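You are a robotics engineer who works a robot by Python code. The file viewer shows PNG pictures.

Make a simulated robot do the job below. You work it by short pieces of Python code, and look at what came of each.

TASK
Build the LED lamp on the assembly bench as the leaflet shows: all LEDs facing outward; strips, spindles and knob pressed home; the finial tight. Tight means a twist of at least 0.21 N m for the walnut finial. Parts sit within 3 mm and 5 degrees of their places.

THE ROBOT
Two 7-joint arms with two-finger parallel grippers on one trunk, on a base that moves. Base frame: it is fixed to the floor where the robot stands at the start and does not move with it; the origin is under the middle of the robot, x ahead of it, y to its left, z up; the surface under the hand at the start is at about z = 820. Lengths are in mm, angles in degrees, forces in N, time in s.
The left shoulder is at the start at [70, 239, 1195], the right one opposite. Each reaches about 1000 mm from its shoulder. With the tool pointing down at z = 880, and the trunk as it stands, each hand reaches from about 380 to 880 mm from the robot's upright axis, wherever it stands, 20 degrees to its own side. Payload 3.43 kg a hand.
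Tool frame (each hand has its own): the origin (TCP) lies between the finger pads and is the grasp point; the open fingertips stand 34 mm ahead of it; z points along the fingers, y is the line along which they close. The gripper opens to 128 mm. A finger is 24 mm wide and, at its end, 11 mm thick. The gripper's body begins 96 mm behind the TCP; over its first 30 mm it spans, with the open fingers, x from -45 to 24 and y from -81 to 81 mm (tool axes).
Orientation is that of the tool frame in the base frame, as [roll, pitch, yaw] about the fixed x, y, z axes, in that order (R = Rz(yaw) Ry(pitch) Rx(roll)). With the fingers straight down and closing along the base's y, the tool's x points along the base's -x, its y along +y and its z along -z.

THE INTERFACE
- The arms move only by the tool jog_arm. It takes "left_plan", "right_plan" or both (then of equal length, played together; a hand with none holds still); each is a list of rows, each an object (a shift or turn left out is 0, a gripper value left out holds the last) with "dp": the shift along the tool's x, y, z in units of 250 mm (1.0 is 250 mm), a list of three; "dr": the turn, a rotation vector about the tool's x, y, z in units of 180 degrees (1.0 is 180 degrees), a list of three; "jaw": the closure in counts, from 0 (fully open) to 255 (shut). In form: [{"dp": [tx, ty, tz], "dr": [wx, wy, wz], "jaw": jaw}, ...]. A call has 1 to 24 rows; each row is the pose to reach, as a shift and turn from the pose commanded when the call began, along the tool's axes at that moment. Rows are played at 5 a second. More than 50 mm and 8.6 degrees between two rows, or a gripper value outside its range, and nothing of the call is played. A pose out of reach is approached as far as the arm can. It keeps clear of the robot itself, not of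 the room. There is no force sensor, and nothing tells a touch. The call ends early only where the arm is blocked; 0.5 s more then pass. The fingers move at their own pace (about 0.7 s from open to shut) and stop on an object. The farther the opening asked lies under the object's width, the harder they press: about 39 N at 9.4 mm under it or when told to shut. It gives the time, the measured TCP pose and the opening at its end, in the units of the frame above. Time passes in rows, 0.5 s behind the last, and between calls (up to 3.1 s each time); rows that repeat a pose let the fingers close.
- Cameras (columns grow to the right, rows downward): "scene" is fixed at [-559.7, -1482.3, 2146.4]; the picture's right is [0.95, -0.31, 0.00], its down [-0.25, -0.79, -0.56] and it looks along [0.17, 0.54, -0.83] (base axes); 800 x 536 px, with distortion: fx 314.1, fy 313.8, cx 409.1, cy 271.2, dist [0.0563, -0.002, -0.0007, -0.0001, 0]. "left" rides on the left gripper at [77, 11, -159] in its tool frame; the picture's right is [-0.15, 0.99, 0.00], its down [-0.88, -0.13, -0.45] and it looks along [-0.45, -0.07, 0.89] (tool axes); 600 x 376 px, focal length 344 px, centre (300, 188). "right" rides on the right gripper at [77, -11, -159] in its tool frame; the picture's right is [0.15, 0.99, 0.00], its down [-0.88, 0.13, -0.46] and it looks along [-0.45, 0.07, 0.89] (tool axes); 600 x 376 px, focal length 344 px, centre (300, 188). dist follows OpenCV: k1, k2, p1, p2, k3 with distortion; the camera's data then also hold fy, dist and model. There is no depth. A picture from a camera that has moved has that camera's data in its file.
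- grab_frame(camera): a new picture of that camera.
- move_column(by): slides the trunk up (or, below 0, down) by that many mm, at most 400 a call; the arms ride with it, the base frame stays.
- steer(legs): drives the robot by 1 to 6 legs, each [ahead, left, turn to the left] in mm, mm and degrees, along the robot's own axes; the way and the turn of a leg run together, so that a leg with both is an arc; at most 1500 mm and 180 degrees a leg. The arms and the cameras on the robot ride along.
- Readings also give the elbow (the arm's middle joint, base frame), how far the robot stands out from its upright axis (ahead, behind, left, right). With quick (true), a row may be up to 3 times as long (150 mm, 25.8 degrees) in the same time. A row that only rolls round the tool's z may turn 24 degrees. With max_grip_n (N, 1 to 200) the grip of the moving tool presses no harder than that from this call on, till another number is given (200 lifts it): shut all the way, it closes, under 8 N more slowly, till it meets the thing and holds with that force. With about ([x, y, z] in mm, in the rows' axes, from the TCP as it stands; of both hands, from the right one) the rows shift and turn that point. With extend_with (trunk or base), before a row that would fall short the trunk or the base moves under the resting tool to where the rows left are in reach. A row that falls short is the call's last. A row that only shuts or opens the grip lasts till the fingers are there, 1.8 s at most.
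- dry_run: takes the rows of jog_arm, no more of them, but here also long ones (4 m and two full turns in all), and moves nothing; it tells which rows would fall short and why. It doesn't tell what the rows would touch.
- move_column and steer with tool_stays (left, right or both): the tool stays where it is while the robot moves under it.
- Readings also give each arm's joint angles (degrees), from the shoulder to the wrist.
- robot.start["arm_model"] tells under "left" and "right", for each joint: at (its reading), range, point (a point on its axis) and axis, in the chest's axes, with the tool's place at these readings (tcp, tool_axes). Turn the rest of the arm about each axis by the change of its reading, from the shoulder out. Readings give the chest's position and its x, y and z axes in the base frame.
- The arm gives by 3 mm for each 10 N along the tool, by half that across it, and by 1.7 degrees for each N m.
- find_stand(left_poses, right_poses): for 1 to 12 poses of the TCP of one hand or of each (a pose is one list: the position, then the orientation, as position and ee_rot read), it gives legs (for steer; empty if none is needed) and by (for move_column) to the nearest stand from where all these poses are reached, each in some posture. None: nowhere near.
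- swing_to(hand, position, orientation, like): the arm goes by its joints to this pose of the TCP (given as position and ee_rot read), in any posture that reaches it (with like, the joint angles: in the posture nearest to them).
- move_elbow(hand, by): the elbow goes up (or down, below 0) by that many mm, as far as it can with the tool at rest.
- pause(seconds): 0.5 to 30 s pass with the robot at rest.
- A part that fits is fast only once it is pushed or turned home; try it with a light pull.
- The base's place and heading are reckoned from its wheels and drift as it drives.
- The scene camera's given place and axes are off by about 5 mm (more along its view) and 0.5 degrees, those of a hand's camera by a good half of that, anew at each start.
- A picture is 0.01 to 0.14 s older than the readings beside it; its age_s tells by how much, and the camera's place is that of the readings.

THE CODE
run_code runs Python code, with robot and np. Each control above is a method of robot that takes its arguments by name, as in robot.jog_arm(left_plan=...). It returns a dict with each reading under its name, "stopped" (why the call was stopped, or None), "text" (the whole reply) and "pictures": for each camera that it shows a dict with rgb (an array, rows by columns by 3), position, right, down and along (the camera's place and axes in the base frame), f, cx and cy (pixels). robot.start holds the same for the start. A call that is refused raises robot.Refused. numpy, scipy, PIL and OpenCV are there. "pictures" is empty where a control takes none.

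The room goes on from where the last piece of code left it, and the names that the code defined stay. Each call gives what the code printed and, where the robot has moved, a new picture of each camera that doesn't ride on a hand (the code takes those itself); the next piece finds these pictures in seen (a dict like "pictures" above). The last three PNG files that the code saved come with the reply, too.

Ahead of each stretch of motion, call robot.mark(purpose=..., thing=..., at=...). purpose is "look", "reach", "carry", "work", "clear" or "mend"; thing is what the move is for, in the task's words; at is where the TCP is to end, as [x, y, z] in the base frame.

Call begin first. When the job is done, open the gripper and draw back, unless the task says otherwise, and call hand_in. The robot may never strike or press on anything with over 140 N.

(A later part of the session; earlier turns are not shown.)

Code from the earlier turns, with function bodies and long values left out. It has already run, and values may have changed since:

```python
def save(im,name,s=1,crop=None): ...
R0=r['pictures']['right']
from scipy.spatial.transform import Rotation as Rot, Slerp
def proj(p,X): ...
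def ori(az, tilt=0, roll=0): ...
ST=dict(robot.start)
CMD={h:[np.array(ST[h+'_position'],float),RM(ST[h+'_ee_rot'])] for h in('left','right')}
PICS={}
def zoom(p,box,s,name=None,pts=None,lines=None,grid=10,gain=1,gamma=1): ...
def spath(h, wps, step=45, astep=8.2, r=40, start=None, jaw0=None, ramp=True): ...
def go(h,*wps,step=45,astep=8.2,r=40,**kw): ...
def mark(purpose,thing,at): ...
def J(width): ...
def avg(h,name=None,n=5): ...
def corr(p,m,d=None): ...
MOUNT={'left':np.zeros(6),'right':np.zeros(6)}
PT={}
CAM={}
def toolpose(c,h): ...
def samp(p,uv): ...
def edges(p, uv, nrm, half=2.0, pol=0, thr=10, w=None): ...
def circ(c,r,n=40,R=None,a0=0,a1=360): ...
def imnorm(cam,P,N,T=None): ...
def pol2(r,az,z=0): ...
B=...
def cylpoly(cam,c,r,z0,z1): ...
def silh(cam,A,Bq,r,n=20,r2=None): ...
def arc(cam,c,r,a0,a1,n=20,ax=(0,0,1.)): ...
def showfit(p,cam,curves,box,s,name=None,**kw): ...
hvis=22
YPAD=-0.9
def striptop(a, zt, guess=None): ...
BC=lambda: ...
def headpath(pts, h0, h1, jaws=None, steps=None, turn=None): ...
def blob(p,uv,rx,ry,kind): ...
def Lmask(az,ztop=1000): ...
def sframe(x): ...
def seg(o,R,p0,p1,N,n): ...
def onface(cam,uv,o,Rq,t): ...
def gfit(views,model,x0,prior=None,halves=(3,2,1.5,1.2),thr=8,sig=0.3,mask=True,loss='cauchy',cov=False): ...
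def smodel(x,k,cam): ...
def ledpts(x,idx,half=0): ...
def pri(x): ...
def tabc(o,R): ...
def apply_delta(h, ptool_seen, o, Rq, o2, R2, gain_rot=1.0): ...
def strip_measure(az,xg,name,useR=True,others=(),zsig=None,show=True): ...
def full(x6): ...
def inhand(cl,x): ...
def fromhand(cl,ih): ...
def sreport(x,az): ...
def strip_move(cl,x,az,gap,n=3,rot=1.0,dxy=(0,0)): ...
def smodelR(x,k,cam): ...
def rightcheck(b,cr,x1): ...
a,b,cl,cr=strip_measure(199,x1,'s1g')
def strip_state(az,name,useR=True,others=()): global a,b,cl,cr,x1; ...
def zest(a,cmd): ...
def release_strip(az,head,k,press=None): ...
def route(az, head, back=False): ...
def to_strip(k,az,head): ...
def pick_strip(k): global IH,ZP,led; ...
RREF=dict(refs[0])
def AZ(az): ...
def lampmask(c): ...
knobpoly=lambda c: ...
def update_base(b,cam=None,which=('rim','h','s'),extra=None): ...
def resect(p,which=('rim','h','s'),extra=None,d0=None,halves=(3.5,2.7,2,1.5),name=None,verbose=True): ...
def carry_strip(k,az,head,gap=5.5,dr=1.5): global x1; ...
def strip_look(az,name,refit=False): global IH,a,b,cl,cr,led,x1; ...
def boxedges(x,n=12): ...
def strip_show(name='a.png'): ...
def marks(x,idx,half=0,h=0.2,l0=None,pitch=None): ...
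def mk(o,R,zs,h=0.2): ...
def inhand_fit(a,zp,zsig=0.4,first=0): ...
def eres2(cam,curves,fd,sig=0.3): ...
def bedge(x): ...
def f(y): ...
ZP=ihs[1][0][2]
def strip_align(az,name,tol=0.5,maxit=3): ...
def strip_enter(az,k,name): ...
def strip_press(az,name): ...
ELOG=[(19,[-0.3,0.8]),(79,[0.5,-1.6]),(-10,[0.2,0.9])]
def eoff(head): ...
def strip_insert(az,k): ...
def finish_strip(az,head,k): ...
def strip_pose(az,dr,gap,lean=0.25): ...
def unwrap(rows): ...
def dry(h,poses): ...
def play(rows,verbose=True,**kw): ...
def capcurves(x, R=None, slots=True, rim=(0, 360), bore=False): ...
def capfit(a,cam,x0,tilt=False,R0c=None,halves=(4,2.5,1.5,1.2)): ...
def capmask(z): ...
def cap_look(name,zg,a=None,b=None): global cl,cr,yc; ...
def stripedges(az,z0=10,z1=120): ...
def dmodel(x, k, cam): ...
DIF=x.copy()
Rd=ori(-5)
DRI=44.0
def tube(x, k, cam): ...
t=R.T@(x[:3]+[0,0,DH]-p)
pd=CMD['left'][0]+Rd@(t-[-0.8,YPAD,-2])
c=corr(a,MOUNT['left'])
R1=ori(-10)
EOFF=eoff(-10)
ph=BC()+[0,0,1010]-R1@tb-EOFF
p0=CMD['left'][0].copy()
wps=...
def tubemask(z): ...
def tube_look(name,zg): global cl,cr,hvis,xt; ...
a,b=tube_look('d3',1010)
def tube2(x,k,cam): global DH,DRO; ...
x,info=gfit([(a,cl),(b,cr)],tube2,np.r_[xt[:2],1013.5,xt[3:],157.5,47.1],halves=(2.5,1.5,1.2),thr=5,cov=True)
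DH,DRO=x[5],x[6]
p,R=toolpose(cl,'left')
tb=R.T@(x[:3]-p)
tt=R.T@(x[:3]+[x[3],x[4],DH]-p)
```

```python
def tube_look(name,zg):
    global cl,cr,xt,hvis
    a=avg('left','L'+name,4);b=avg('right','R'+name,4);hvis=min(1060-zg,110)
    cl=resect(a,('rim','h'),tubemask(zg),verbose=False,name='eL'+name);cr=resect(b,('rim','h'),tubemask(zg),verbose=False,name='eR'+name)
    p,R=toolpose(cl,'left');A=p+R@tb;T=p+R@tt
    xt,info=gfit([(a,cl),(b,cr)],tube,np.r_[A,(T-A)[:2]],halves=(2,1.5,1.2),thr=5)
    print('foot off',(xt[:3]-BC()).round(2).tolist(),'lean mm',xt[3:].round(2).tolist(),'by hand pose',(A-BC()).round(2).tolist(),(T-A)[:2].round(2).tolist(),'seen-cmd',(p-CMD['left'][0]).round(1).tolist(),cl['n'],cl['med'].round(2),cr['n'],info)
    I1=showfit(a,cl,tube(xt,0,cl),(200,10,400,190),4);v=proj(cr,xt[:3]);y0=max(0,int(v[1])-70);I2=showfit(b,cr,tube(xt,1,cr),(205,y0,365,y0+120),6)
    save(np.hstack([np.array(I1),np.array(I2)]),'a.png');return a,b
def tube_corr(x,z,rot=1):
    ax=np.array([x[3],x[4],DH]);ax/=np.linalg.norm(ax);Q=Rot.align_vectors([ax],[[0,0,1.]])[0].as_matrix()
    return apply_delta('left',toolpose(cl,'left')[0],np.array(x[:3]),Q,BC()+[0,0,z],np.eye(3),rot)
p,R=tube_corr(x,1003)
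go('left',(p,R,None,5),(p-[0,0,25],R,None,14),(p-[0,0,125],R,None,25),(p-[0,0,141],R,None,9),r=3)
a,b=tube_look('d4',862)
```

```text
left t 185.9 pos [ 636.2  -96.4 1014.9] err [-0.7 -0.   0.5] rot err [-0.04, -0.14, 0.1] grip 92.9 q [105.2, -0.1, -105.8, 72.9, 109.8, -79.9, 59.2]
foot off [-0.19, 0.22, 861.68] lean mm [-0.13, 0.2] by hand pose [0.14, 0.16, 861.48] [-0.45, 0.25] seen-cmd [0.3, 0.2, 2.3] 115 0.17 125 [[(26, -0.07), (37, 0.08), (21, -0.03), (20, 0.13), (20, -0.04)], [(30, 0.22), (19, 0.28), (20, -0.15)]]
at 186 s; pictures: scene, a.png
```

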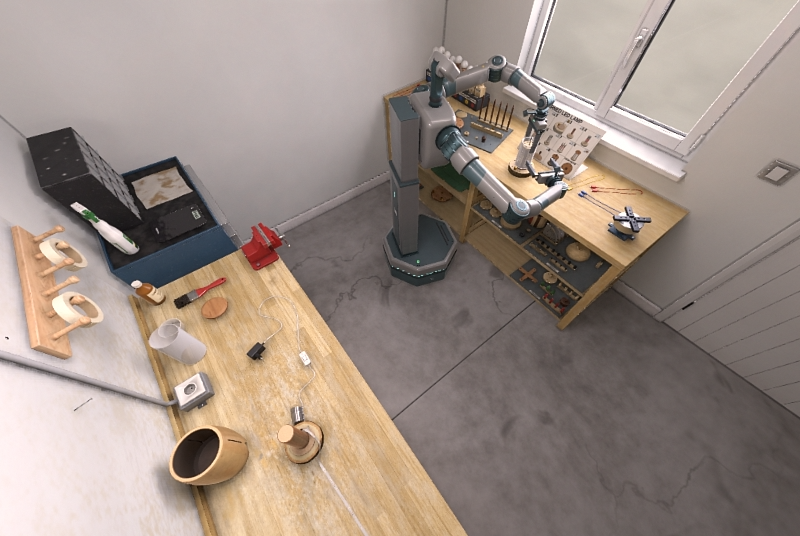

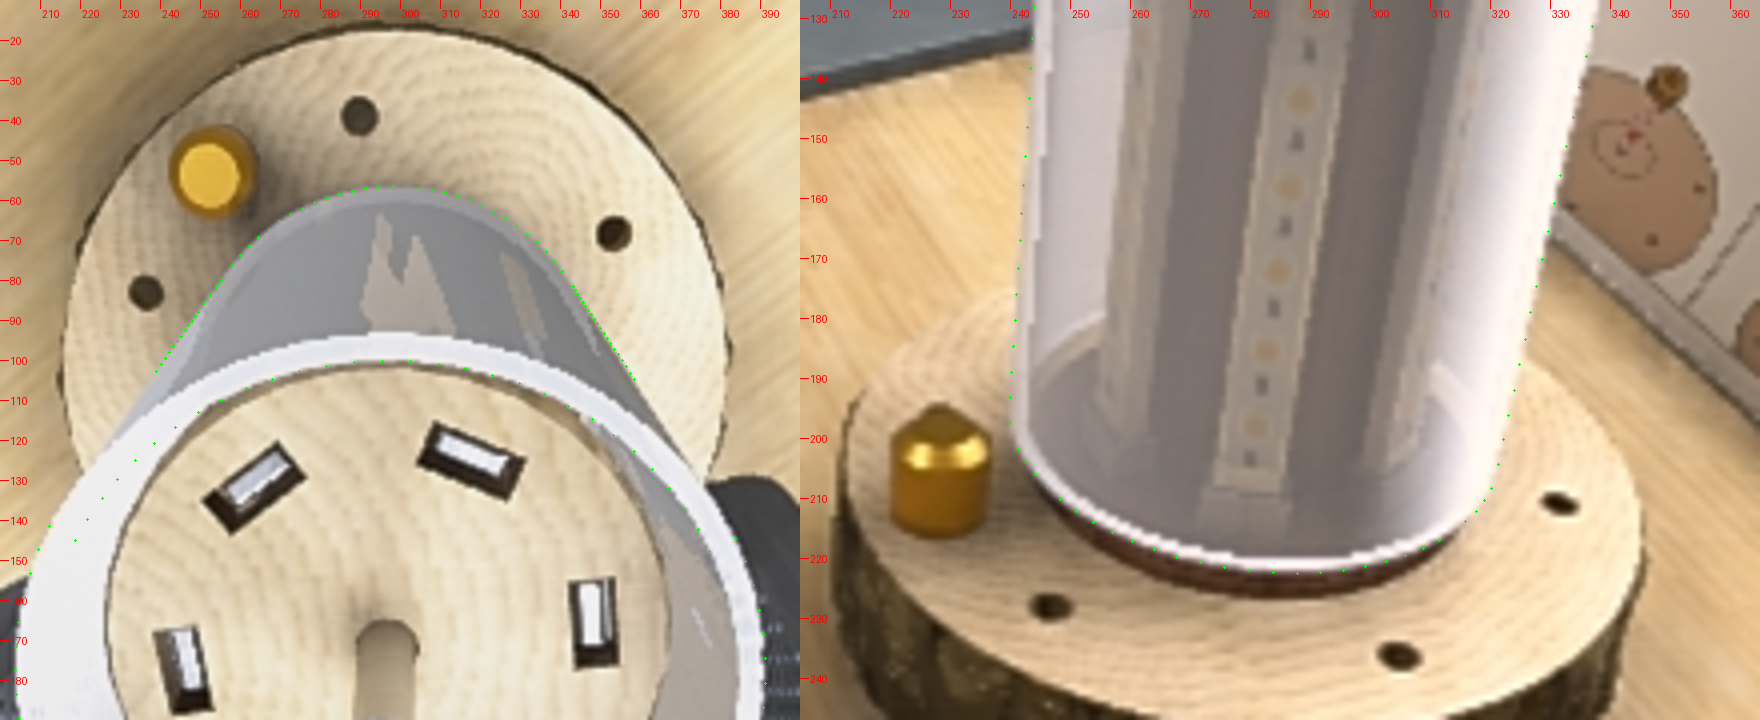

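```python
p0,R=CMD['left'];play({'left':[(p0+[0.1,-0.2,-z],R,255) for z in(2,5,8,10.5,12)]})
a,b=tube_look('d5',853)
```

```text
left t 186.9 pos [ 637.5  -96.  1004.1] err [0.5 0.6 1.7] rot err [-0.04, -0.14, 0.1] grip 92.9 q [104.3, -0.2, -106.1, 72.9, 109.2, -79.4, 59.3]
foot off [-0.59, 0.3, 852.1] lean mm [-0.14, 0.39] by hand pose [-0.36, 0.15, 851.84] [-0.32, 0.55] seen-cmd [-0.1, 0.7, 4.7] 115 0.19 124 [[(28, -0.06), (37, 0.1), (20, -0.03), (20, 0.15), (20, -0.06)], [(29, 0.27), (18, 0.19), (20, -0.25)]]
at 187 s; pictures: scene, a.png
```

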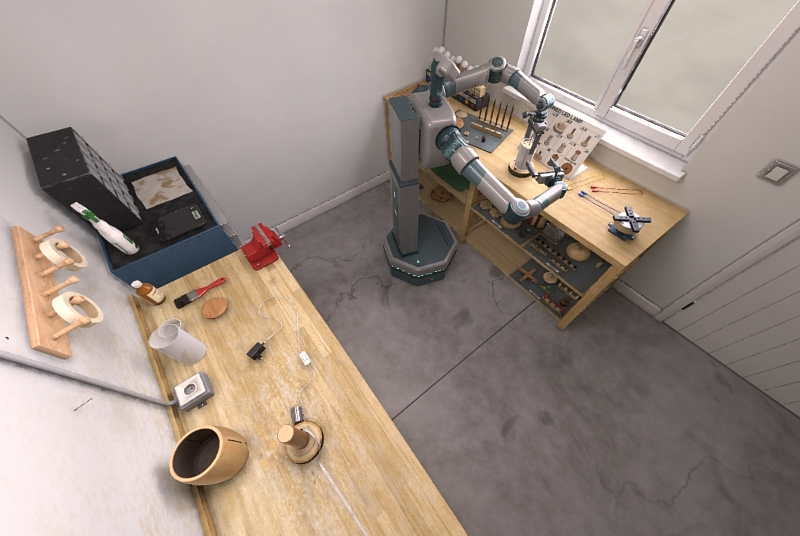

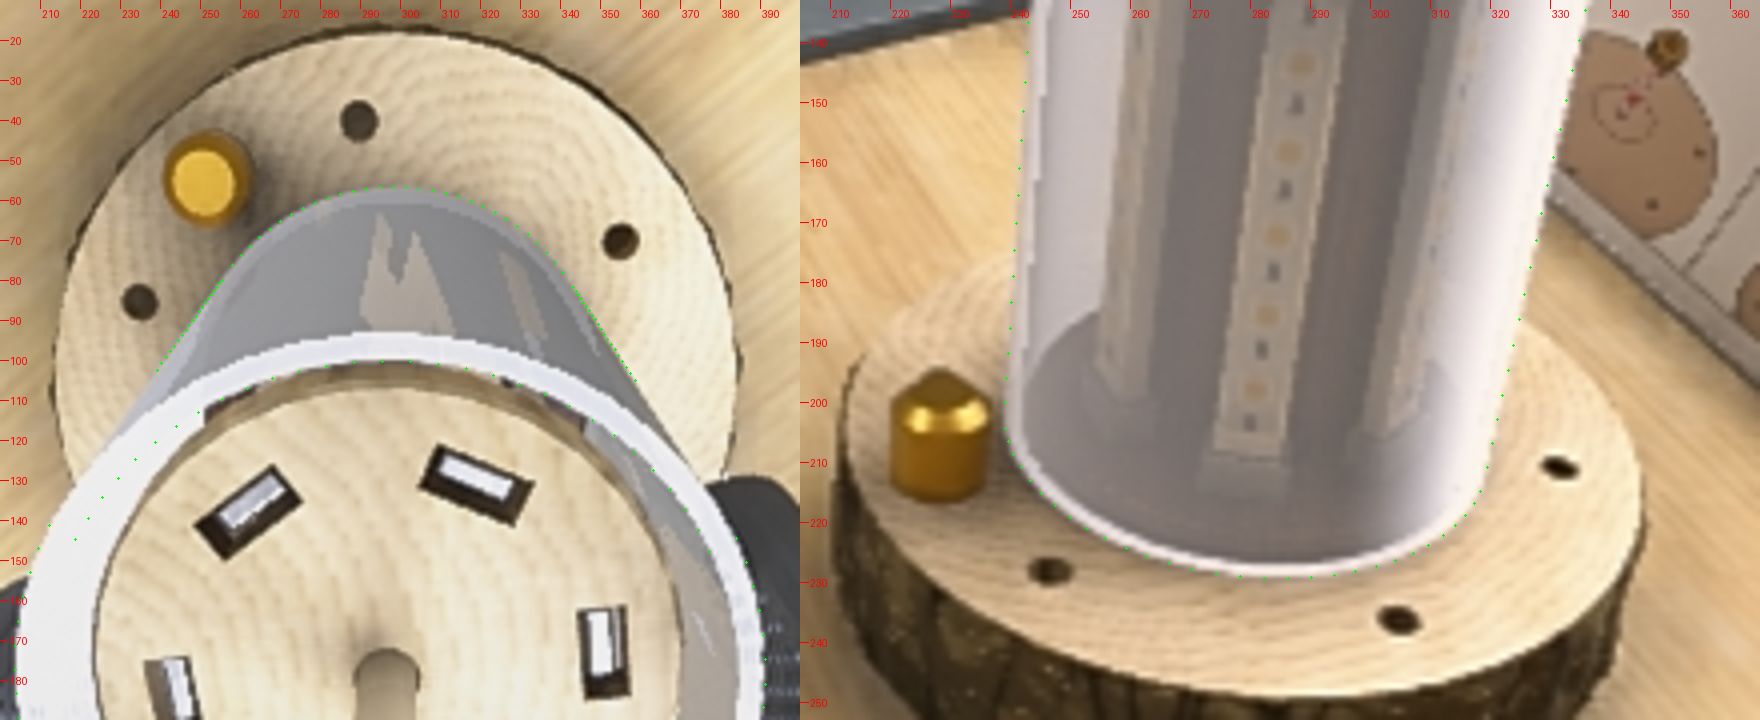

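```python
p0,R=CMD['left'];p0=p0.copy()
mark('clear','diffuser',p0+[0,0,95])
play({'left':[(p0+[0,0,1.5],R,J(106))]*3},verbose=False,max_grip_n=200)
SPX=5.0
SPT={i:np.r_[PT['tip%d'%i][:2],1010.6] for i in range(1,7)}
def sp_tcp(k,head,xo=SPX): return SPT[k]+ori(head)@np.array([xo,-YPAD,0])+[0,0,4.5]-eoff(head)*[.5,.5,1]
hd=48.6;pt=sp_tcp(1,hd)
mark('reach','spindle 1',pt)
pts=[p0+[0,0,40],p0+[0,0,100],pt+[-25,-90,85],pt+[0,0,66],pt+[0,0,42]]
go('left',*headpath(pts,-10,hd,jaws=[J(106),J(106),J(30),J(24),J(24)],steps=[22,40,45,40,20],turn=[0,0,1,1,0]),r=22)
a=avg('left','Lq1a',3);b=avg('right','Rq1a',4)
def lampmask(c): return [cylpoly(c,BC()+pol2(63.5,B['yaw']),10,852,873),cylpoly(c,BC(),49,852,1011)]+[cylpoly(c,BC()+pol2(B['Rh'],AZ(z_)),7.5,852,1022) for z_ in SDONE]
SDONE=[]
update_base(b,which=('rim','h'))
save(a,'c.png',2);save(b,'b.png',2);zoom(a,(265,85,335,185),11,'a.png',gamma=0.7)
```

```text
left t 191.4 pos [ 735.8  293.9 1056.5] err [-0.3 -1.   1.2] rot err [0.22, -0.06, 0.1] grip 23.8 q [110.3, 32.5, -114.9, 69.0, 110.6, -83.8, 80.4]
base [637.95, -96.58, 198.68] moved [0.12, 1.08, 0.1] med 0.12
at 191 s; pictures: scene, c.png, b.png, a.png
```

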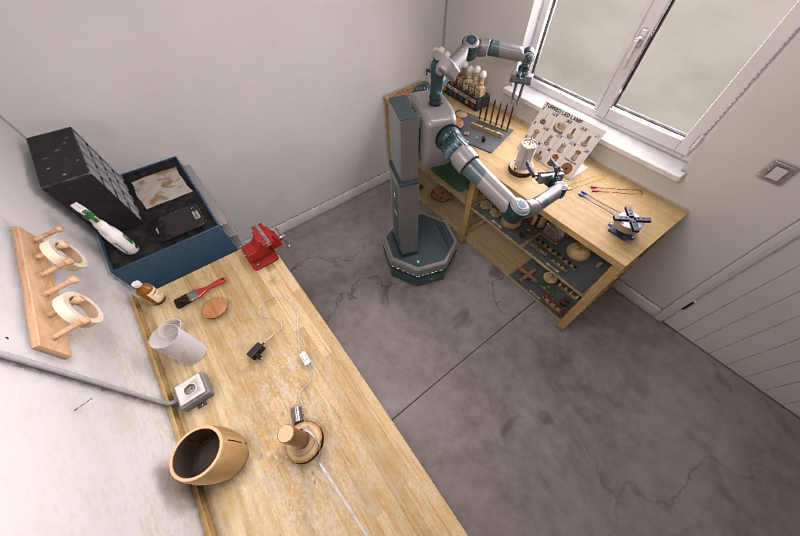

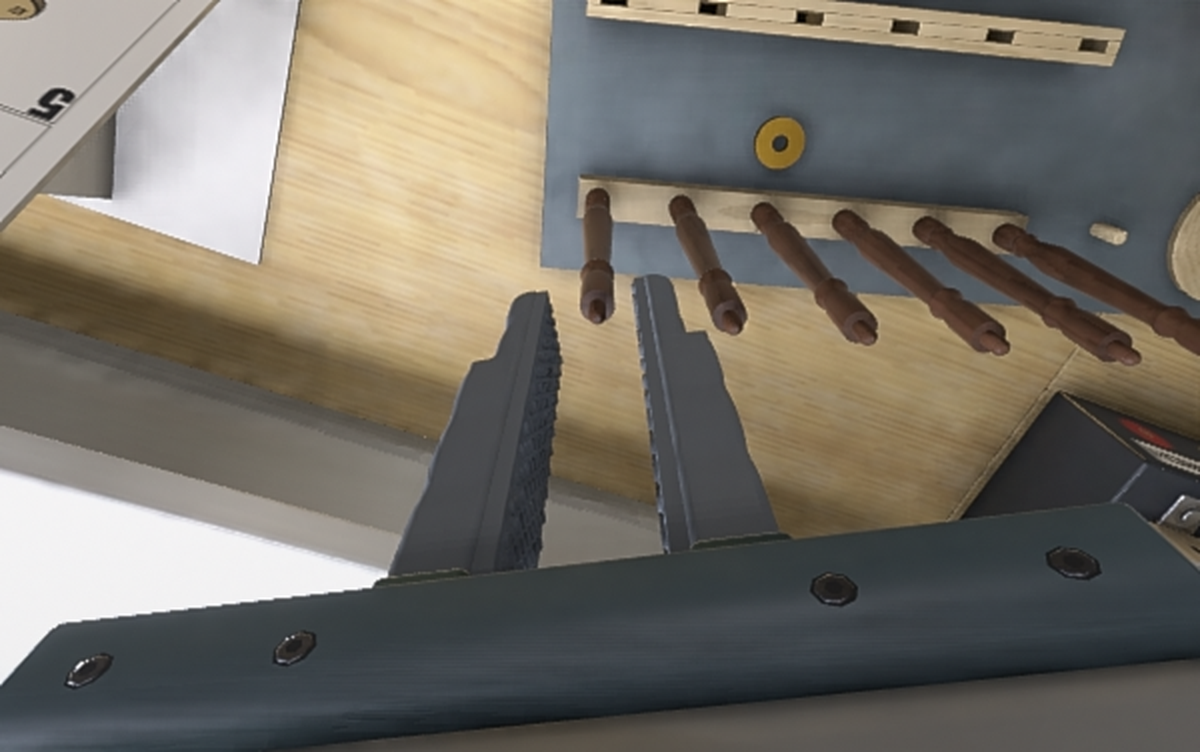

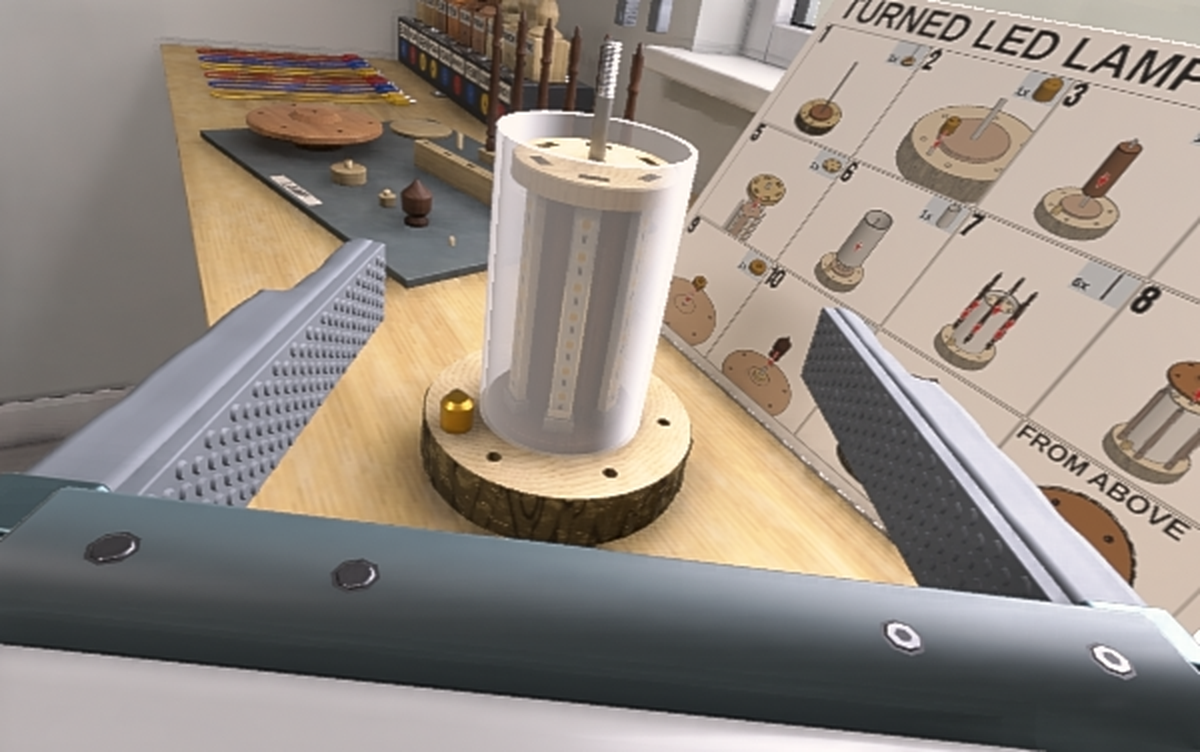

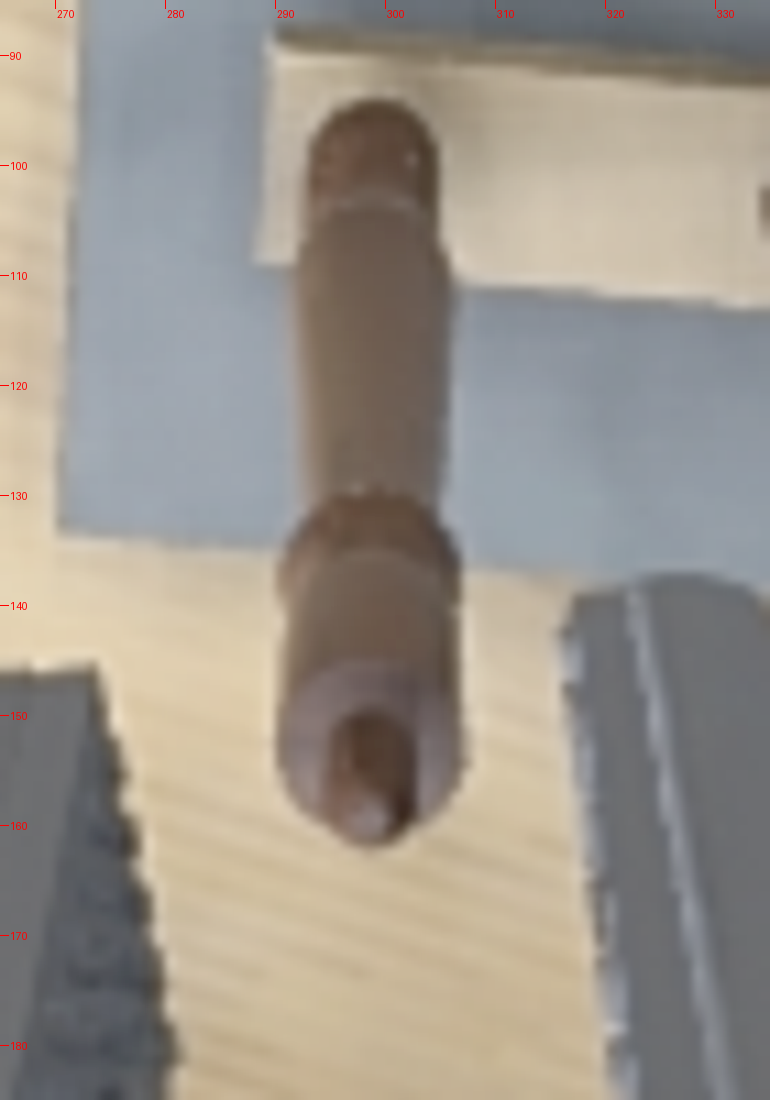

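```python
def profile(p,cam,xy,zs,r0=5.5):
    out=[]
    for z in zs:
        rr=[]
        for P,N,T in silh(cam,[xy[0],xy[1],z-0.5],[xy[0],xy[1],z+0.5],r0,3):
            uv,nr=imnorm(cam,P,N,T);sc_=((proj(cam,P+N)-uv)*nr).sum(1);off,ok,g=edges(p,uv,nr,3.5,1,8);rr.append(r0+np.median(off/sc_))
        out.append(round(float(np.mean(rr)),1))
    return out
zs=np.arange(844,1010,3.)
A=profile(PICS['Lk2'],CAM['Lk2'],PT['tip5'],zs);Bq=profile(R0,CAM['R0'],PT['tip2'],zs)
print([(int(z),x_,y_) for z,x_,y_ in zip(zs,A,Bq)])
```

```text
[(844, 6.4, 6.4), (847, 6.5, 6.5), (850, 6.6, 6.4), (853, 6.5, 6.3), (856, 6.5, 6.3), (859, 6.2, 5.9), (862, 5.9, 5.8), (865, 6.0, 6.2), (868, 6.1, 5.9), (871, 5.2, 4.9), (874, 5.2, 4.9), (877, 5.5, 5.2), (880, 5.8, 5.7), (883, 6.5, 6.3), (886, 7.7, 6.5), (889, 6.9, 6.8), (892, 7.0, 6.8), (895, 6.9, 6.8), (898, 6.7, 6.7), (901, 6.6, 6.6), (904, 6.4, 6.5), (907, 7.4, 6.4), (910, 6.5, 6.3), (913, 6.3, 6.1), (916, 6.2, 6.0), (919, 6.1, 6.0), (922, 6.0, 5.7), (925, 5.9, 5.8), (928, 5.8, 5.6), (931, 5.6, 5.5), (934, 5.6, 5.4), (937, 5.5, 5.3), (940, 5.4, 5.2), (943, 5.2, 5.1), (946, 5.1, 5.0), (949, 5.0, 4.9), (952, 4.8, 4.7), (955, 4.7, 4.6), (958, 4.6, 4.5), (961, 4.7, 4.4), (964, 5.7, 5.1), (967, 6.3, 6.0), (970, 5.9, 6.0), (973, 5.0, 5.1), (976, 5.2, 4.8), (979, 5.7, 5.5), (982, 5.7, 5.6), (985, 5.7, 5.6), (988, 5.7, 5.5), (991, 5.6, 5.6), (994, 6.3, 5.5), (997, 6.1, 5.6), (1000, 7.5, 4.0), (1003, 6.5, 2.4), (1006, 5.8, 2.3), (1009, 5.6, 2.3)]
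at 191 s; pictures: none, as the robot has not moved
```

```python
SL=159.;RF=6.4;RT=5.6
def spframe(x):
    A=np.array(x[:3]);ax=np.array([x[3]/SL,x[4]/SL,1]);ax/=np.linalg.norm(ax);return A,ax
def spleft(x,k,cam,held=False):
    A,ax=spframe(x);T=A+SL*ax
    m=[(*arc(cam,A,RF,-75,75,16,ax),1)]+[(*s_,1) for s_ in silh(cam,A+1*ax,A+13*ax,RF,6)]
    if held: m+=[(*arc(cam,T,RT,-50,50,10,ax),-1),(*arc(cam,T+0.3*ax,2.65,-70,70,10,ax),1)]+[(*s_,1) for s_ in silh(cam,T+1*ax,T+6*ax,2.65,4)]
    else: m+=[(*arc(cam,T,RT,95,135,5,ax),1),(*arc(cam,T,RT,225,265,5,ax),1),(*arc(cam,T,RT,-50,50,10,ax),-1)]+[(*s_,1) for s_ in silh(cam,T-18*ax,T-1*ax,RT,8)]
    return m
def darkscan(a,cam,x0,rng=4):
    # coarse place of the dark spindle: best contrast along its outline
    best=None
    for dx in np.arange(-rng,rng+.1,.5):
        for dy in np.arange(-rng,rng+.1,.5):
            x=np.array(x0,float);x[:2]+=dx,dy;s_=0
            for P,N,T,pol in spleft(x,0,cam):
                if pol==1:
                    uv,nr=imnorm(cam,P,N,T);s_+=(samp(a,uv+1.2*nr)-samp(a,uv-1.2*nr)).mean(1).clip(-30,50).sum()
            if best is None or s_>best[0]: best=(s_,x)
    return best[1]
def sp_hover_fit(a,k):
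    c=corr(a,MOUNT['left']);x=darkscan(a,c,[*SPT[k][:2],841.6,0,0])
    x,info=gfit([(a,c)],spleft,x,prior=lambda x:[(x[2]-841.6)*20],halves=(2,1.5,1.2),thr=5,mask=False)
    p,R=toolpose(c,'left');A,ax=spframe(x);t=R.T@(A+(SL-10)*ax-p);print('rack fit',x.round(2).tolist(),'grip point in tool',t.round(2).tolist(),info);return t,x,c
def pick_spindle(k,a,xo=SPX):
    global ZP
    t,x,c=sp_hover_fit(a,k);assert abs(t[0]+xo)<4.5 and abs(t[1]-YPAD)<4.5
    R=CMD['left'][1];pt=CMD['left'][0]+R@np.array([t[0]+xo,t[1]-YPAD,42])
    play({'left':spath('left',[(pt,R,J(21),22)])+[(pt,R,J(21)),(pt,R,255)]})
    b=avg('left','Lq%dc'%k,4);return x,c,b,pt
x,c,b,pt=pick_spindle(1,PICS['Lq1a'])
ZQ1=zest(b,pt);print(ZQ1)
I1=showfit(PICS['Lq1a'],c,spleft(x,0,c),(270,85,330,200),8,gamma=.7);I2=zoom(b,(270,85,330,200),8,gamma=.7);save(np.hstack([np.array(I1),np.array(I2)]),'a.png')
```

```text
rack fit [743.23, 298.16, 841.6, -0.5, -0.71] grip point in tool [-4.89, -1.26, 67.37] [[(16, -0.01), (6, -0.06), (6, -0.09), (5, -0.21), (5, -0.51), (6, -0.34), (8, -0.3), (8, -0.15)]]
left t 193.3 pos [ 736.7  293.2 1014.5] err [ 0.4 -1.4  1.2] rot err [0.06, 0.22, -0.1] grip 10.6 q [107.8, 32.5, -116.6, 69.8, 110.1, -80.0, 80.6]
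1014.6637580877923
at 193 s; pictures: scene, a.png
```

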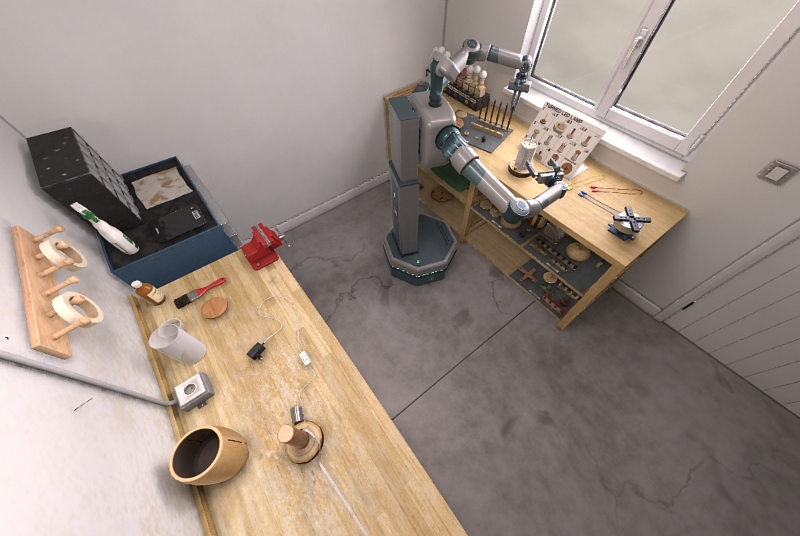

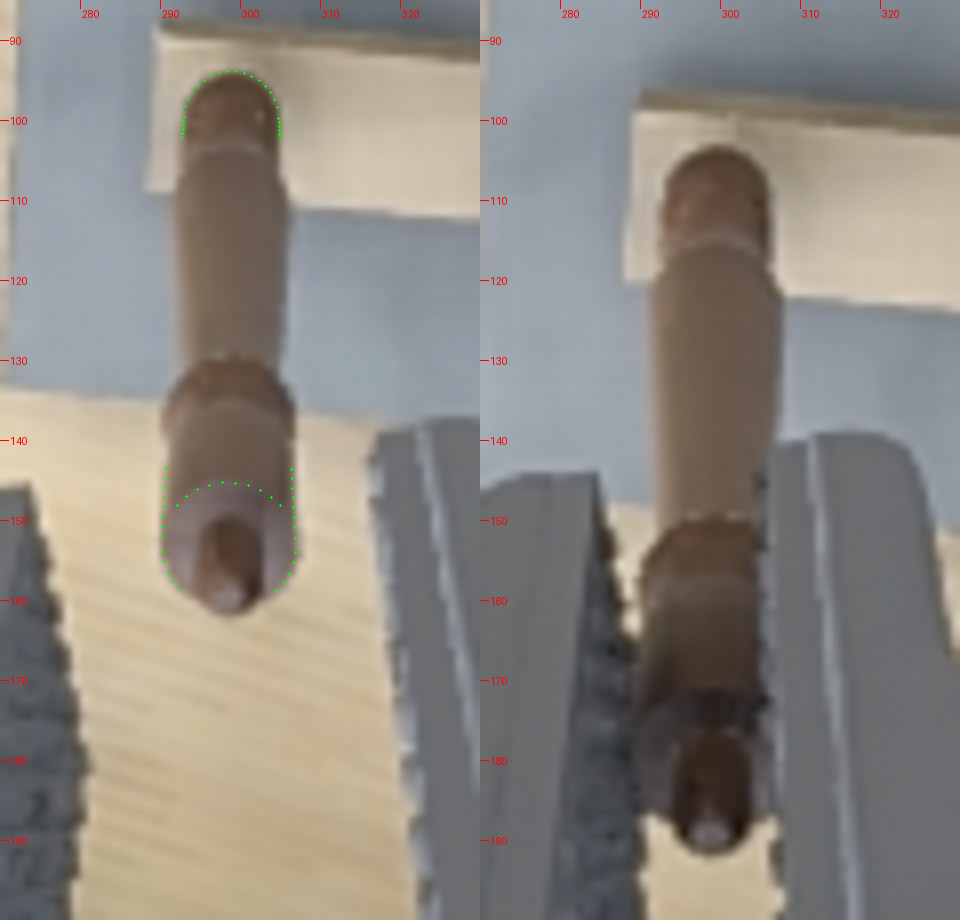

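```python
save(PICS['Lq1c'],'a.png',2)
b=avg('right','Rq1a',3);save(b,'b.png',2)
print(SPT,SL,RF,RT,ELOG,MOUNT)
print(ST.keys())
```

```text
{1: array([ 739.9,  297.6, 1010.6]), 2: array([ 714.2,  334. , 1010.6]), 3: array([ 688.1,  370.6, 1010.6]), 4: array([ 662. ,  406.7, 1010.6]), 5: array([ 636.6,  443.9, 1010.6]), 6: array([ 610.9,  480.7, 1010.6])} 159.0 6.4 5.6 [(19, [-0.3, 0.8]), (79, [0.5, -1.6]), (-10, [0.2, 0.9]), (-41, [0.0, 0.3]), (-101, [2.5, 1.2]), (-161, [3.1, -1.3]), (-221, [2.1, -2.7])] {'left': array([ 0.6, -1.3,  0.3,  0.1,  0. ,  0.2]), 'right': array([ 0.9,  0.8, -0.2, -0.2, -0.1, -0.1])}
dict_keys(['stopped', 'text', 'time', 'left_position', 'left_ee_rot', 'left_grip_width', 'left_joint angles', 'left_elbow', 'right_position', 'right_ee_rot', 'right_grip_width', 'right_joint angles', 'right_elbow', 'trunk travel left (down, up)', 'robot x, y, heading', 'stands out', 'chest position', 'chest axes', 'pictures', 'arm_model', "right joints allow a turn about the tool's z of", "left joints allow a turn about the tool's z of"])
at 193 s; pictures: a.png, b.png
```

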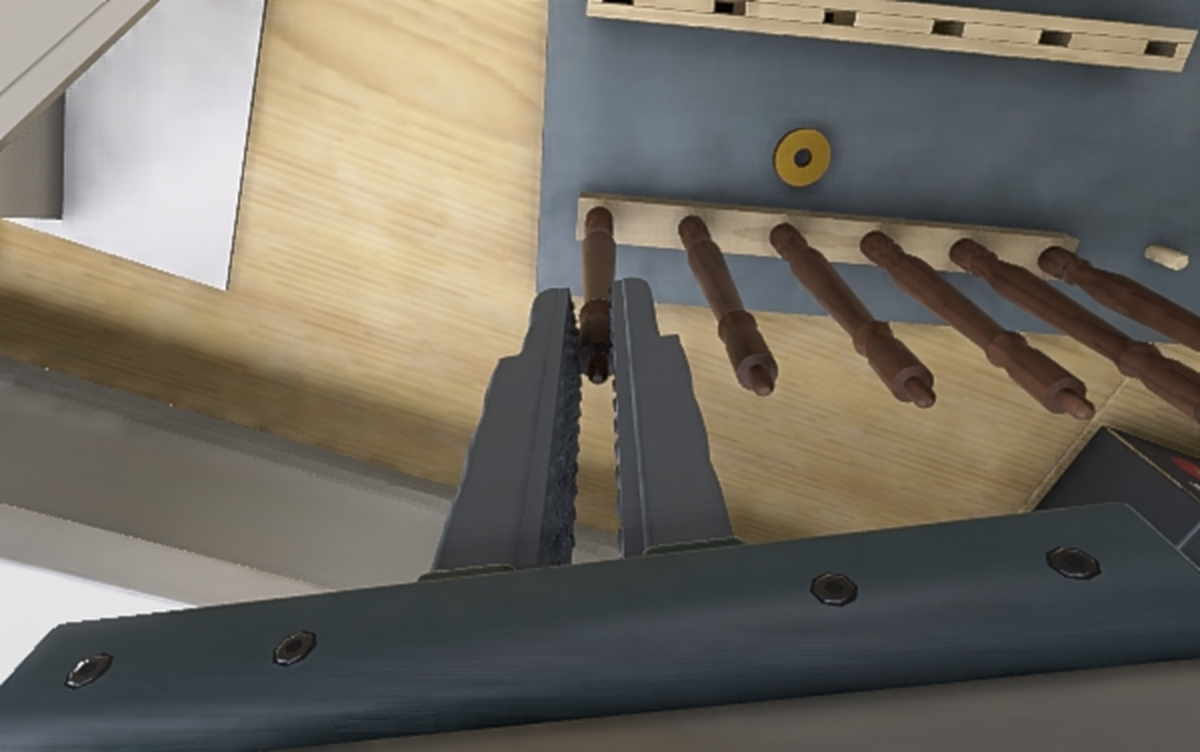

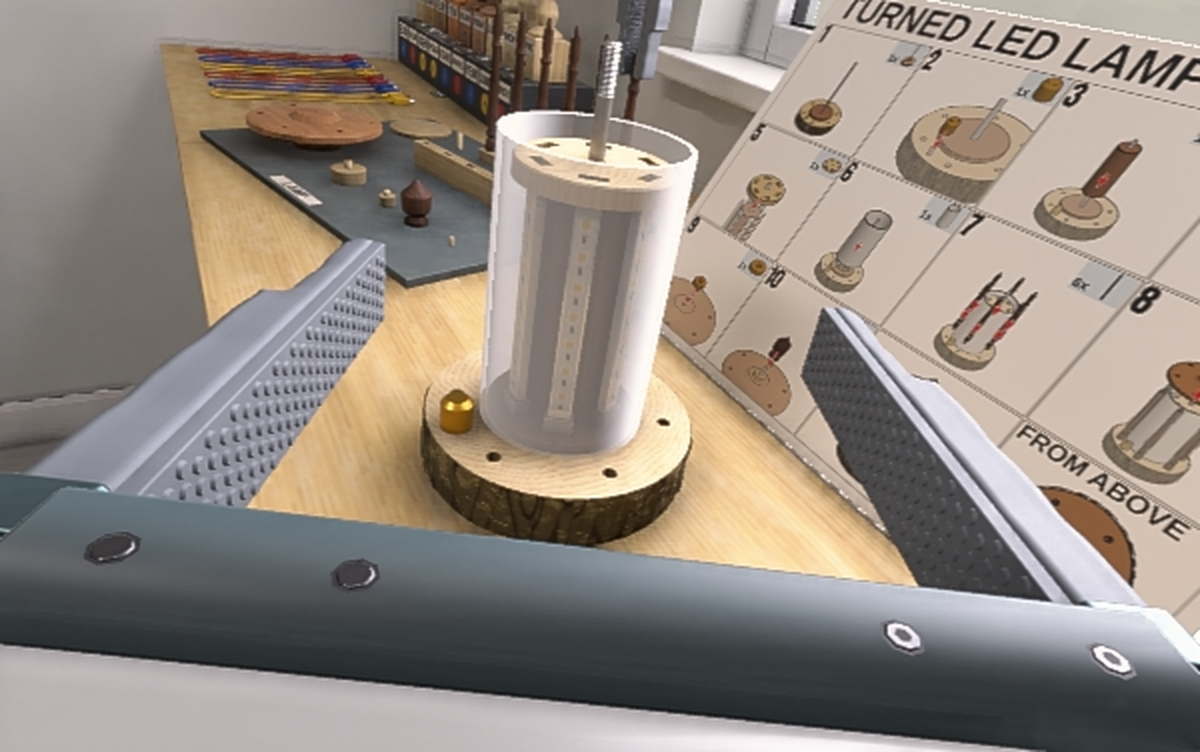

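```python
update_base(PICS['Rq1a'],which=('rim','h'))
def hole(az): return BC()*[1,1,0]+pol2(B['Rh'],AZ(az),B['z'])
print(BC(),hole(229.0),AZ(229.0),B['yaw']+30)
head=48.6;R=ori(head)
FOOT=np.array([-5,-1,173.5])
H=hole(229.0);pt=H+[0,0,22]-R@FOOT-eoff(head)
p0=CMD['left'][0];zc=p0[2]+55
C=BC()*[1,1,0]
wps=[(p0+[0,0,22],R,255,14),(p0+[-6,-12,55],R,255,25),(C+pol2(115,135,zc),R,255,45),(C+pol2(100,190,zc),R,255,35),(C+pol2(80,226,zc-3),R,255,22),(pt,R,255,14)]
rows=spath('left',wps,r=35)
for p,_,_ in rows:
    f=p+R@FOOT;print(f.round(0),np.hypot(*(f-C)[:2]).round(0))
print(dry('left',[(w[0],w[1]) for w in wps]))
```

```text
base [637.85, -96.61, 198.63] moved [-0.09, -0.04, -0.05] med 0.12
[637.9 -96.6   0. ] [ 597.2 -142.7  852.2] 228.62099702340203 228.62520333386595
[740. 298. 847.] 407.0
[740. 297. 861.] 407.0
[736. 290. 883.] 399.0
[722. 264. 895.] 370.0
[700. 226. 895.] 329.0
[678. 188. 895.] 288.0
[656. 151. 895.] 248.0
[634. 113. 895.] 210.0
[612.  76. 895.] 174.0
[590.  38. 895.] 143.0
[569.  -0. 895.] 119.0
[557. -35. 895.] 102.0
[551. -69. 895.] 91.0
[ 548. -102.  895.] 90.0
[ 558. -124.  894.] 85.0
[ 573. -138.  893.] 77.0
[ 588. -148.  888.] 72.0
[ 595. -144.  877.] 64.0
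[ 598. -142.  872.] 60.0
every row is in reach
at 193 s; pictures: scene
```

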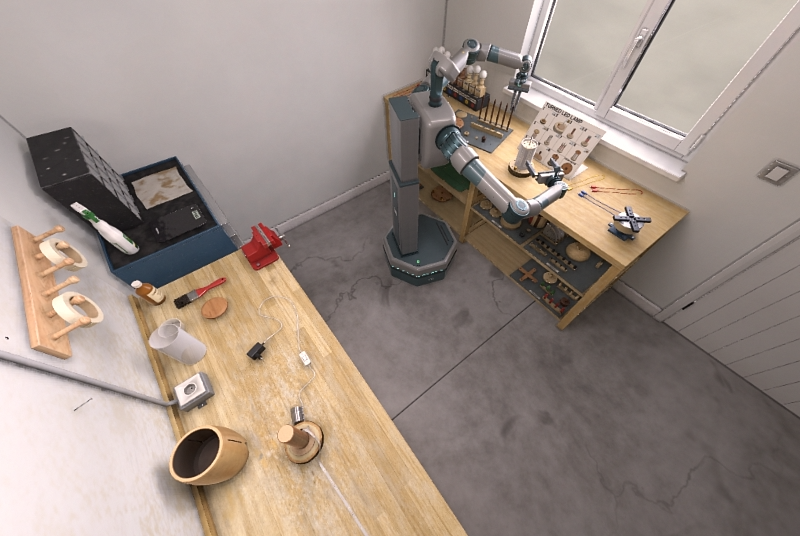

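```python
mark('carry','spindle 1',pt-[0,0,22])
play({'left':rows})
a=avg('left','Lq1d',4);b=avg('right','Rq1d',4)
save(a,'a.png',2);save(b,'b.png',2)
uv=proj(RREF,H[None])[0];zoom(b,(uv[0]-40,uv[1]-55,uv[0]+40,uv[1]+20),10,'c.png')
```

```text
left t 197.4 pos [ 593.8 -144.9 1045. ] err [ 0.3 -0.1 -0.9] rot err [0.06, 0.22, -0.1] grip 10.6 q [112.0, -5.7, -109.3, 74.8, 117.4, -76.5, 122.0]
at 197 s; pictures: scene, a.png, b.png, c.png
```

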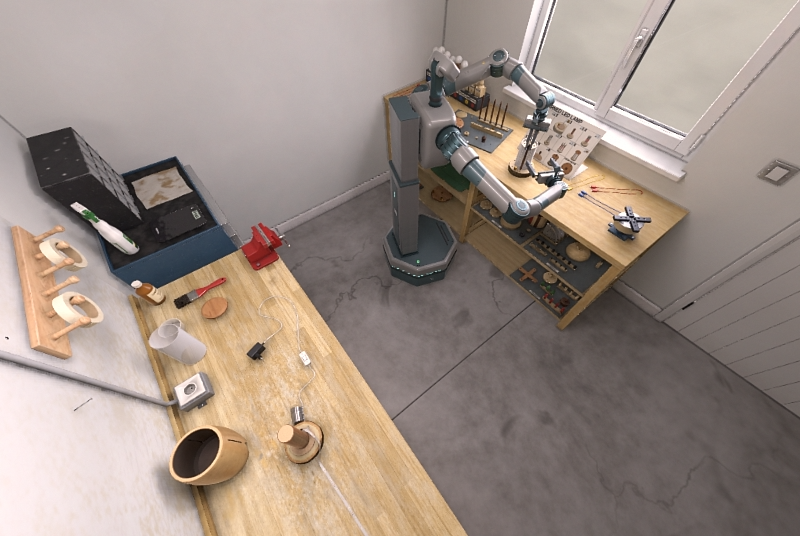

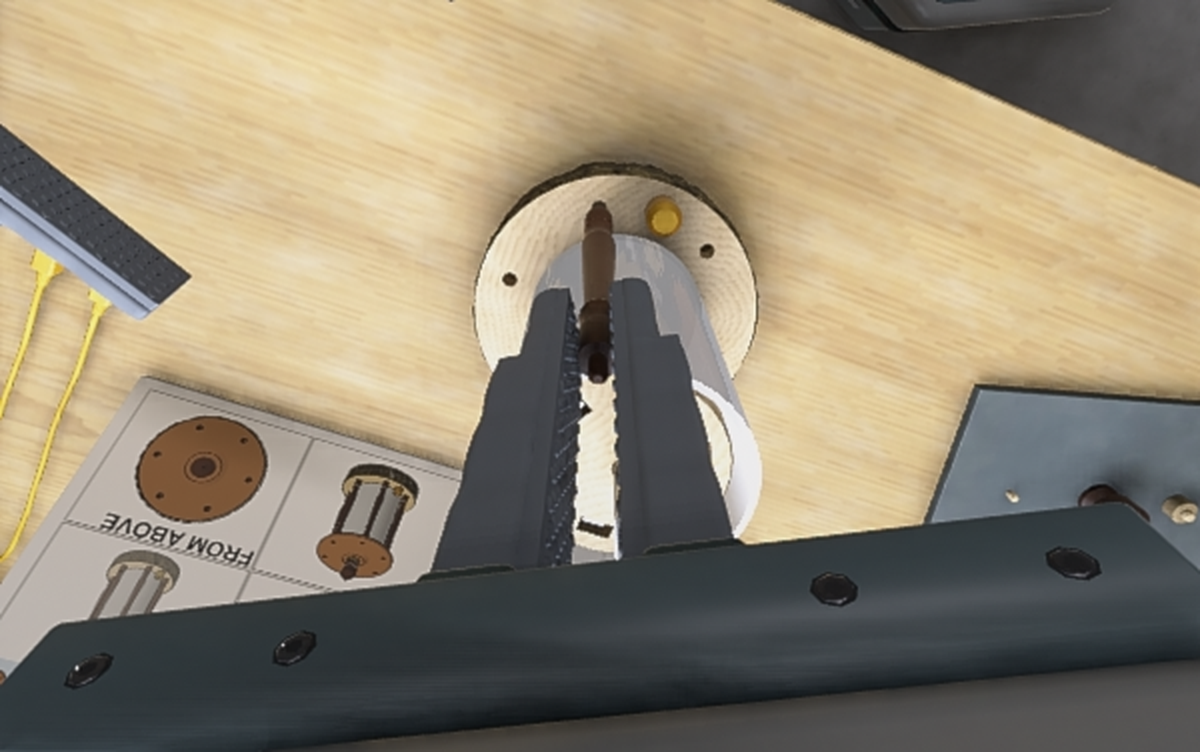

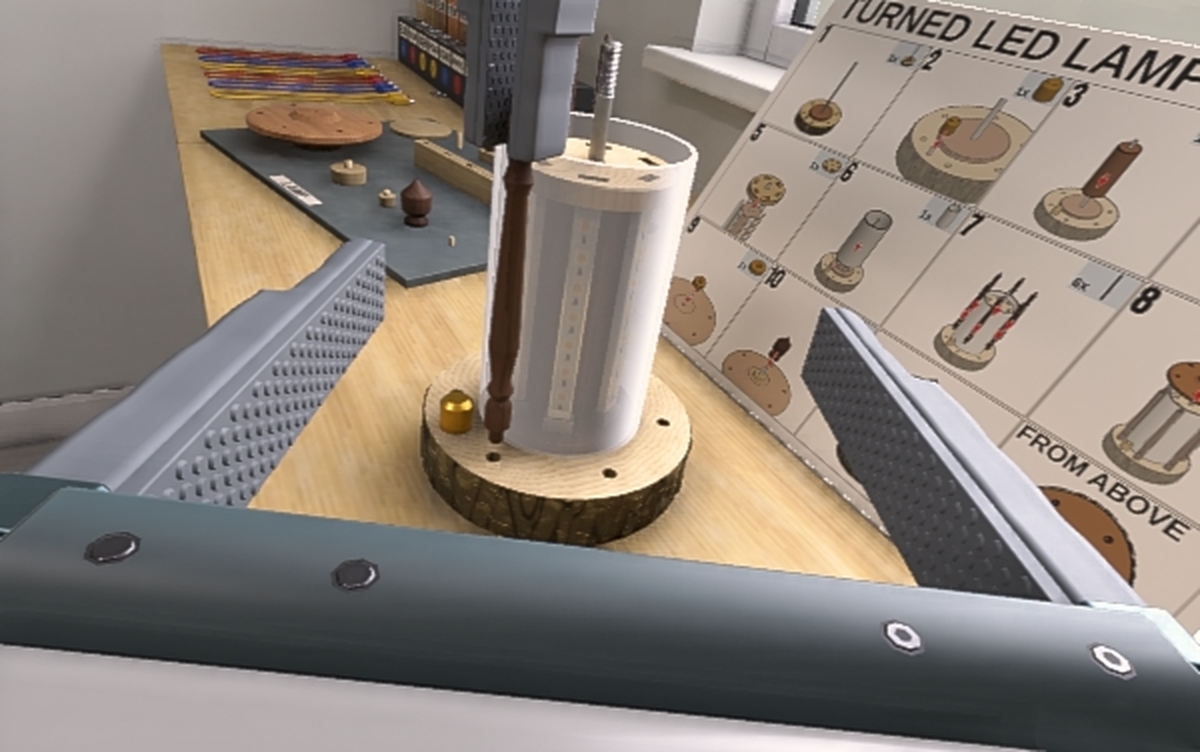

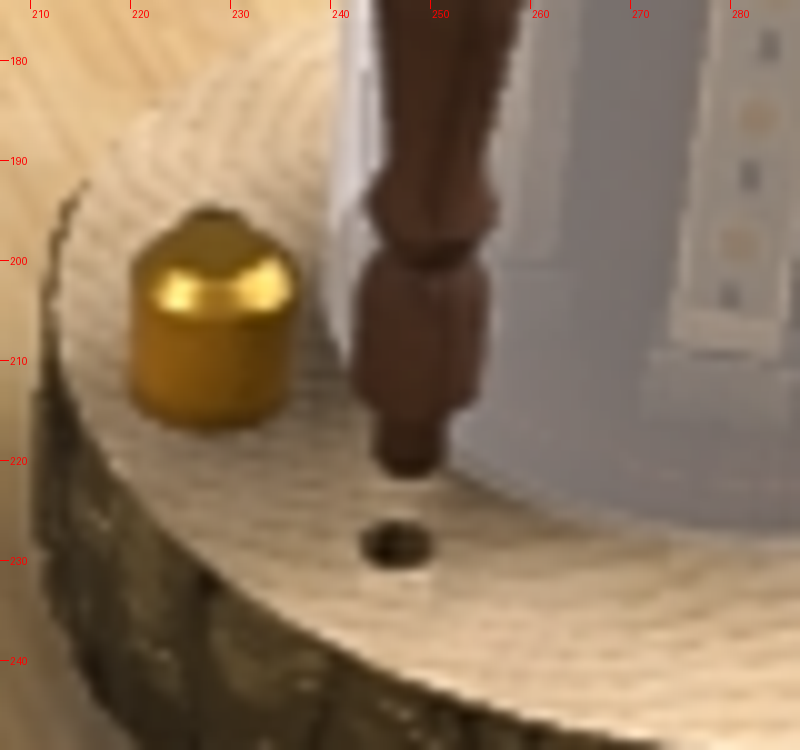

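```python
def spmask(x):
    A,ax=spframe(x)
    return lambda c:[np.r_[proj(c,circ(A-12*ax,6,12)[0]),proj(c,circ(A,8.5,12)[0]),proj(c,circ(A+170*ax,9,12)[0])]]
x0=np.r_[H[:2],H[2]+22,0,0]
update_base(b,which=('rim','h'),extra=lambda c:lampmask(c)+spmask(x0)(c))
cl=resect(a,which=('rim','h'),extra=lambda c:lampmask(c)+spmask(x0)(c),name='Lq1d')
def spright(x,cam,LT,rT):
    A,ax=spframe(x)
    return [(*s_,1) for s_ in silh(cam,A+2*ax,A+13*ax,RF,8)]+[(*s_,1) for s_ in silh(cam,A-(LT-2.5)*ax,A-4.5*ax,rT,4)]+[(*arc(cam,A-LT*ax,rT-0.4,-60,60,8,ax),1)]+[(*arc(cam,A,RF,50,75,3,ax),1),(*arc(cam,A,RF,-75,-50,3,ax),1)]
def m2(x,k,cam): return spleft(x,0,cam,True) if k==0 else spright(x,cam,x[5],x[6])
x,info=gfit([(a,cl),(b,RREF)],m2,np.r_[x0,10,3.4],halves=(2.5,2,1.5,1.2),thr=5,mask=False,cov=True)
print(x.round(2),info)
p,R_=toolpose(cl,'left');A,ax=spframe(x);print('tool',p,'foot in tool',R_.T@(A-p),'axis',R_.T@ax,'hole',hole(229))
uv=proj(RREF,H[None])[0];showfit(b,RREF,m2(x,1,RREF),(uv[0]-30,uv[1]-45,uv[0]+30,uv[1]+15),12,'c.png')
showfit(a,cl,m2(x,0,cl),(270,90,330,200),8,'a.png',gamma=.7)
```

```text
base [637.69, -96.75, 198.61] moved [-0.16, -0.14, -0.02] med 0.09
resect left [-1.14, -1.42, 0.64, -0.0, -0.0, 0.02] n 106 med 0.13
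[ 597.5 -142.7  873.7   -0.1   -0.5    9.9    3.7] [[(10, -0.02), (6, -0.09), (6, -0.25), (5, -0.28), (7, 0.17), (4, -0.3), (4, -0.11)], [(8, -0.13), (8, -0.2), (4, -0.01), (4, -0.01), (8, 0.01), (3, 0.02), (3, 0.04)], [0.07, 0.13, 0.29, 0.17, 0.15, 0.33, 0.11]]
tool [ 593.6 -146.2 1048.3] foot in tool [ -5.5  -0.8 174.6] axis [ 0. -0. -1.] hole [ 597.1 -142.8  852.2]
at 197 s; pictures: c.png, a.png
```

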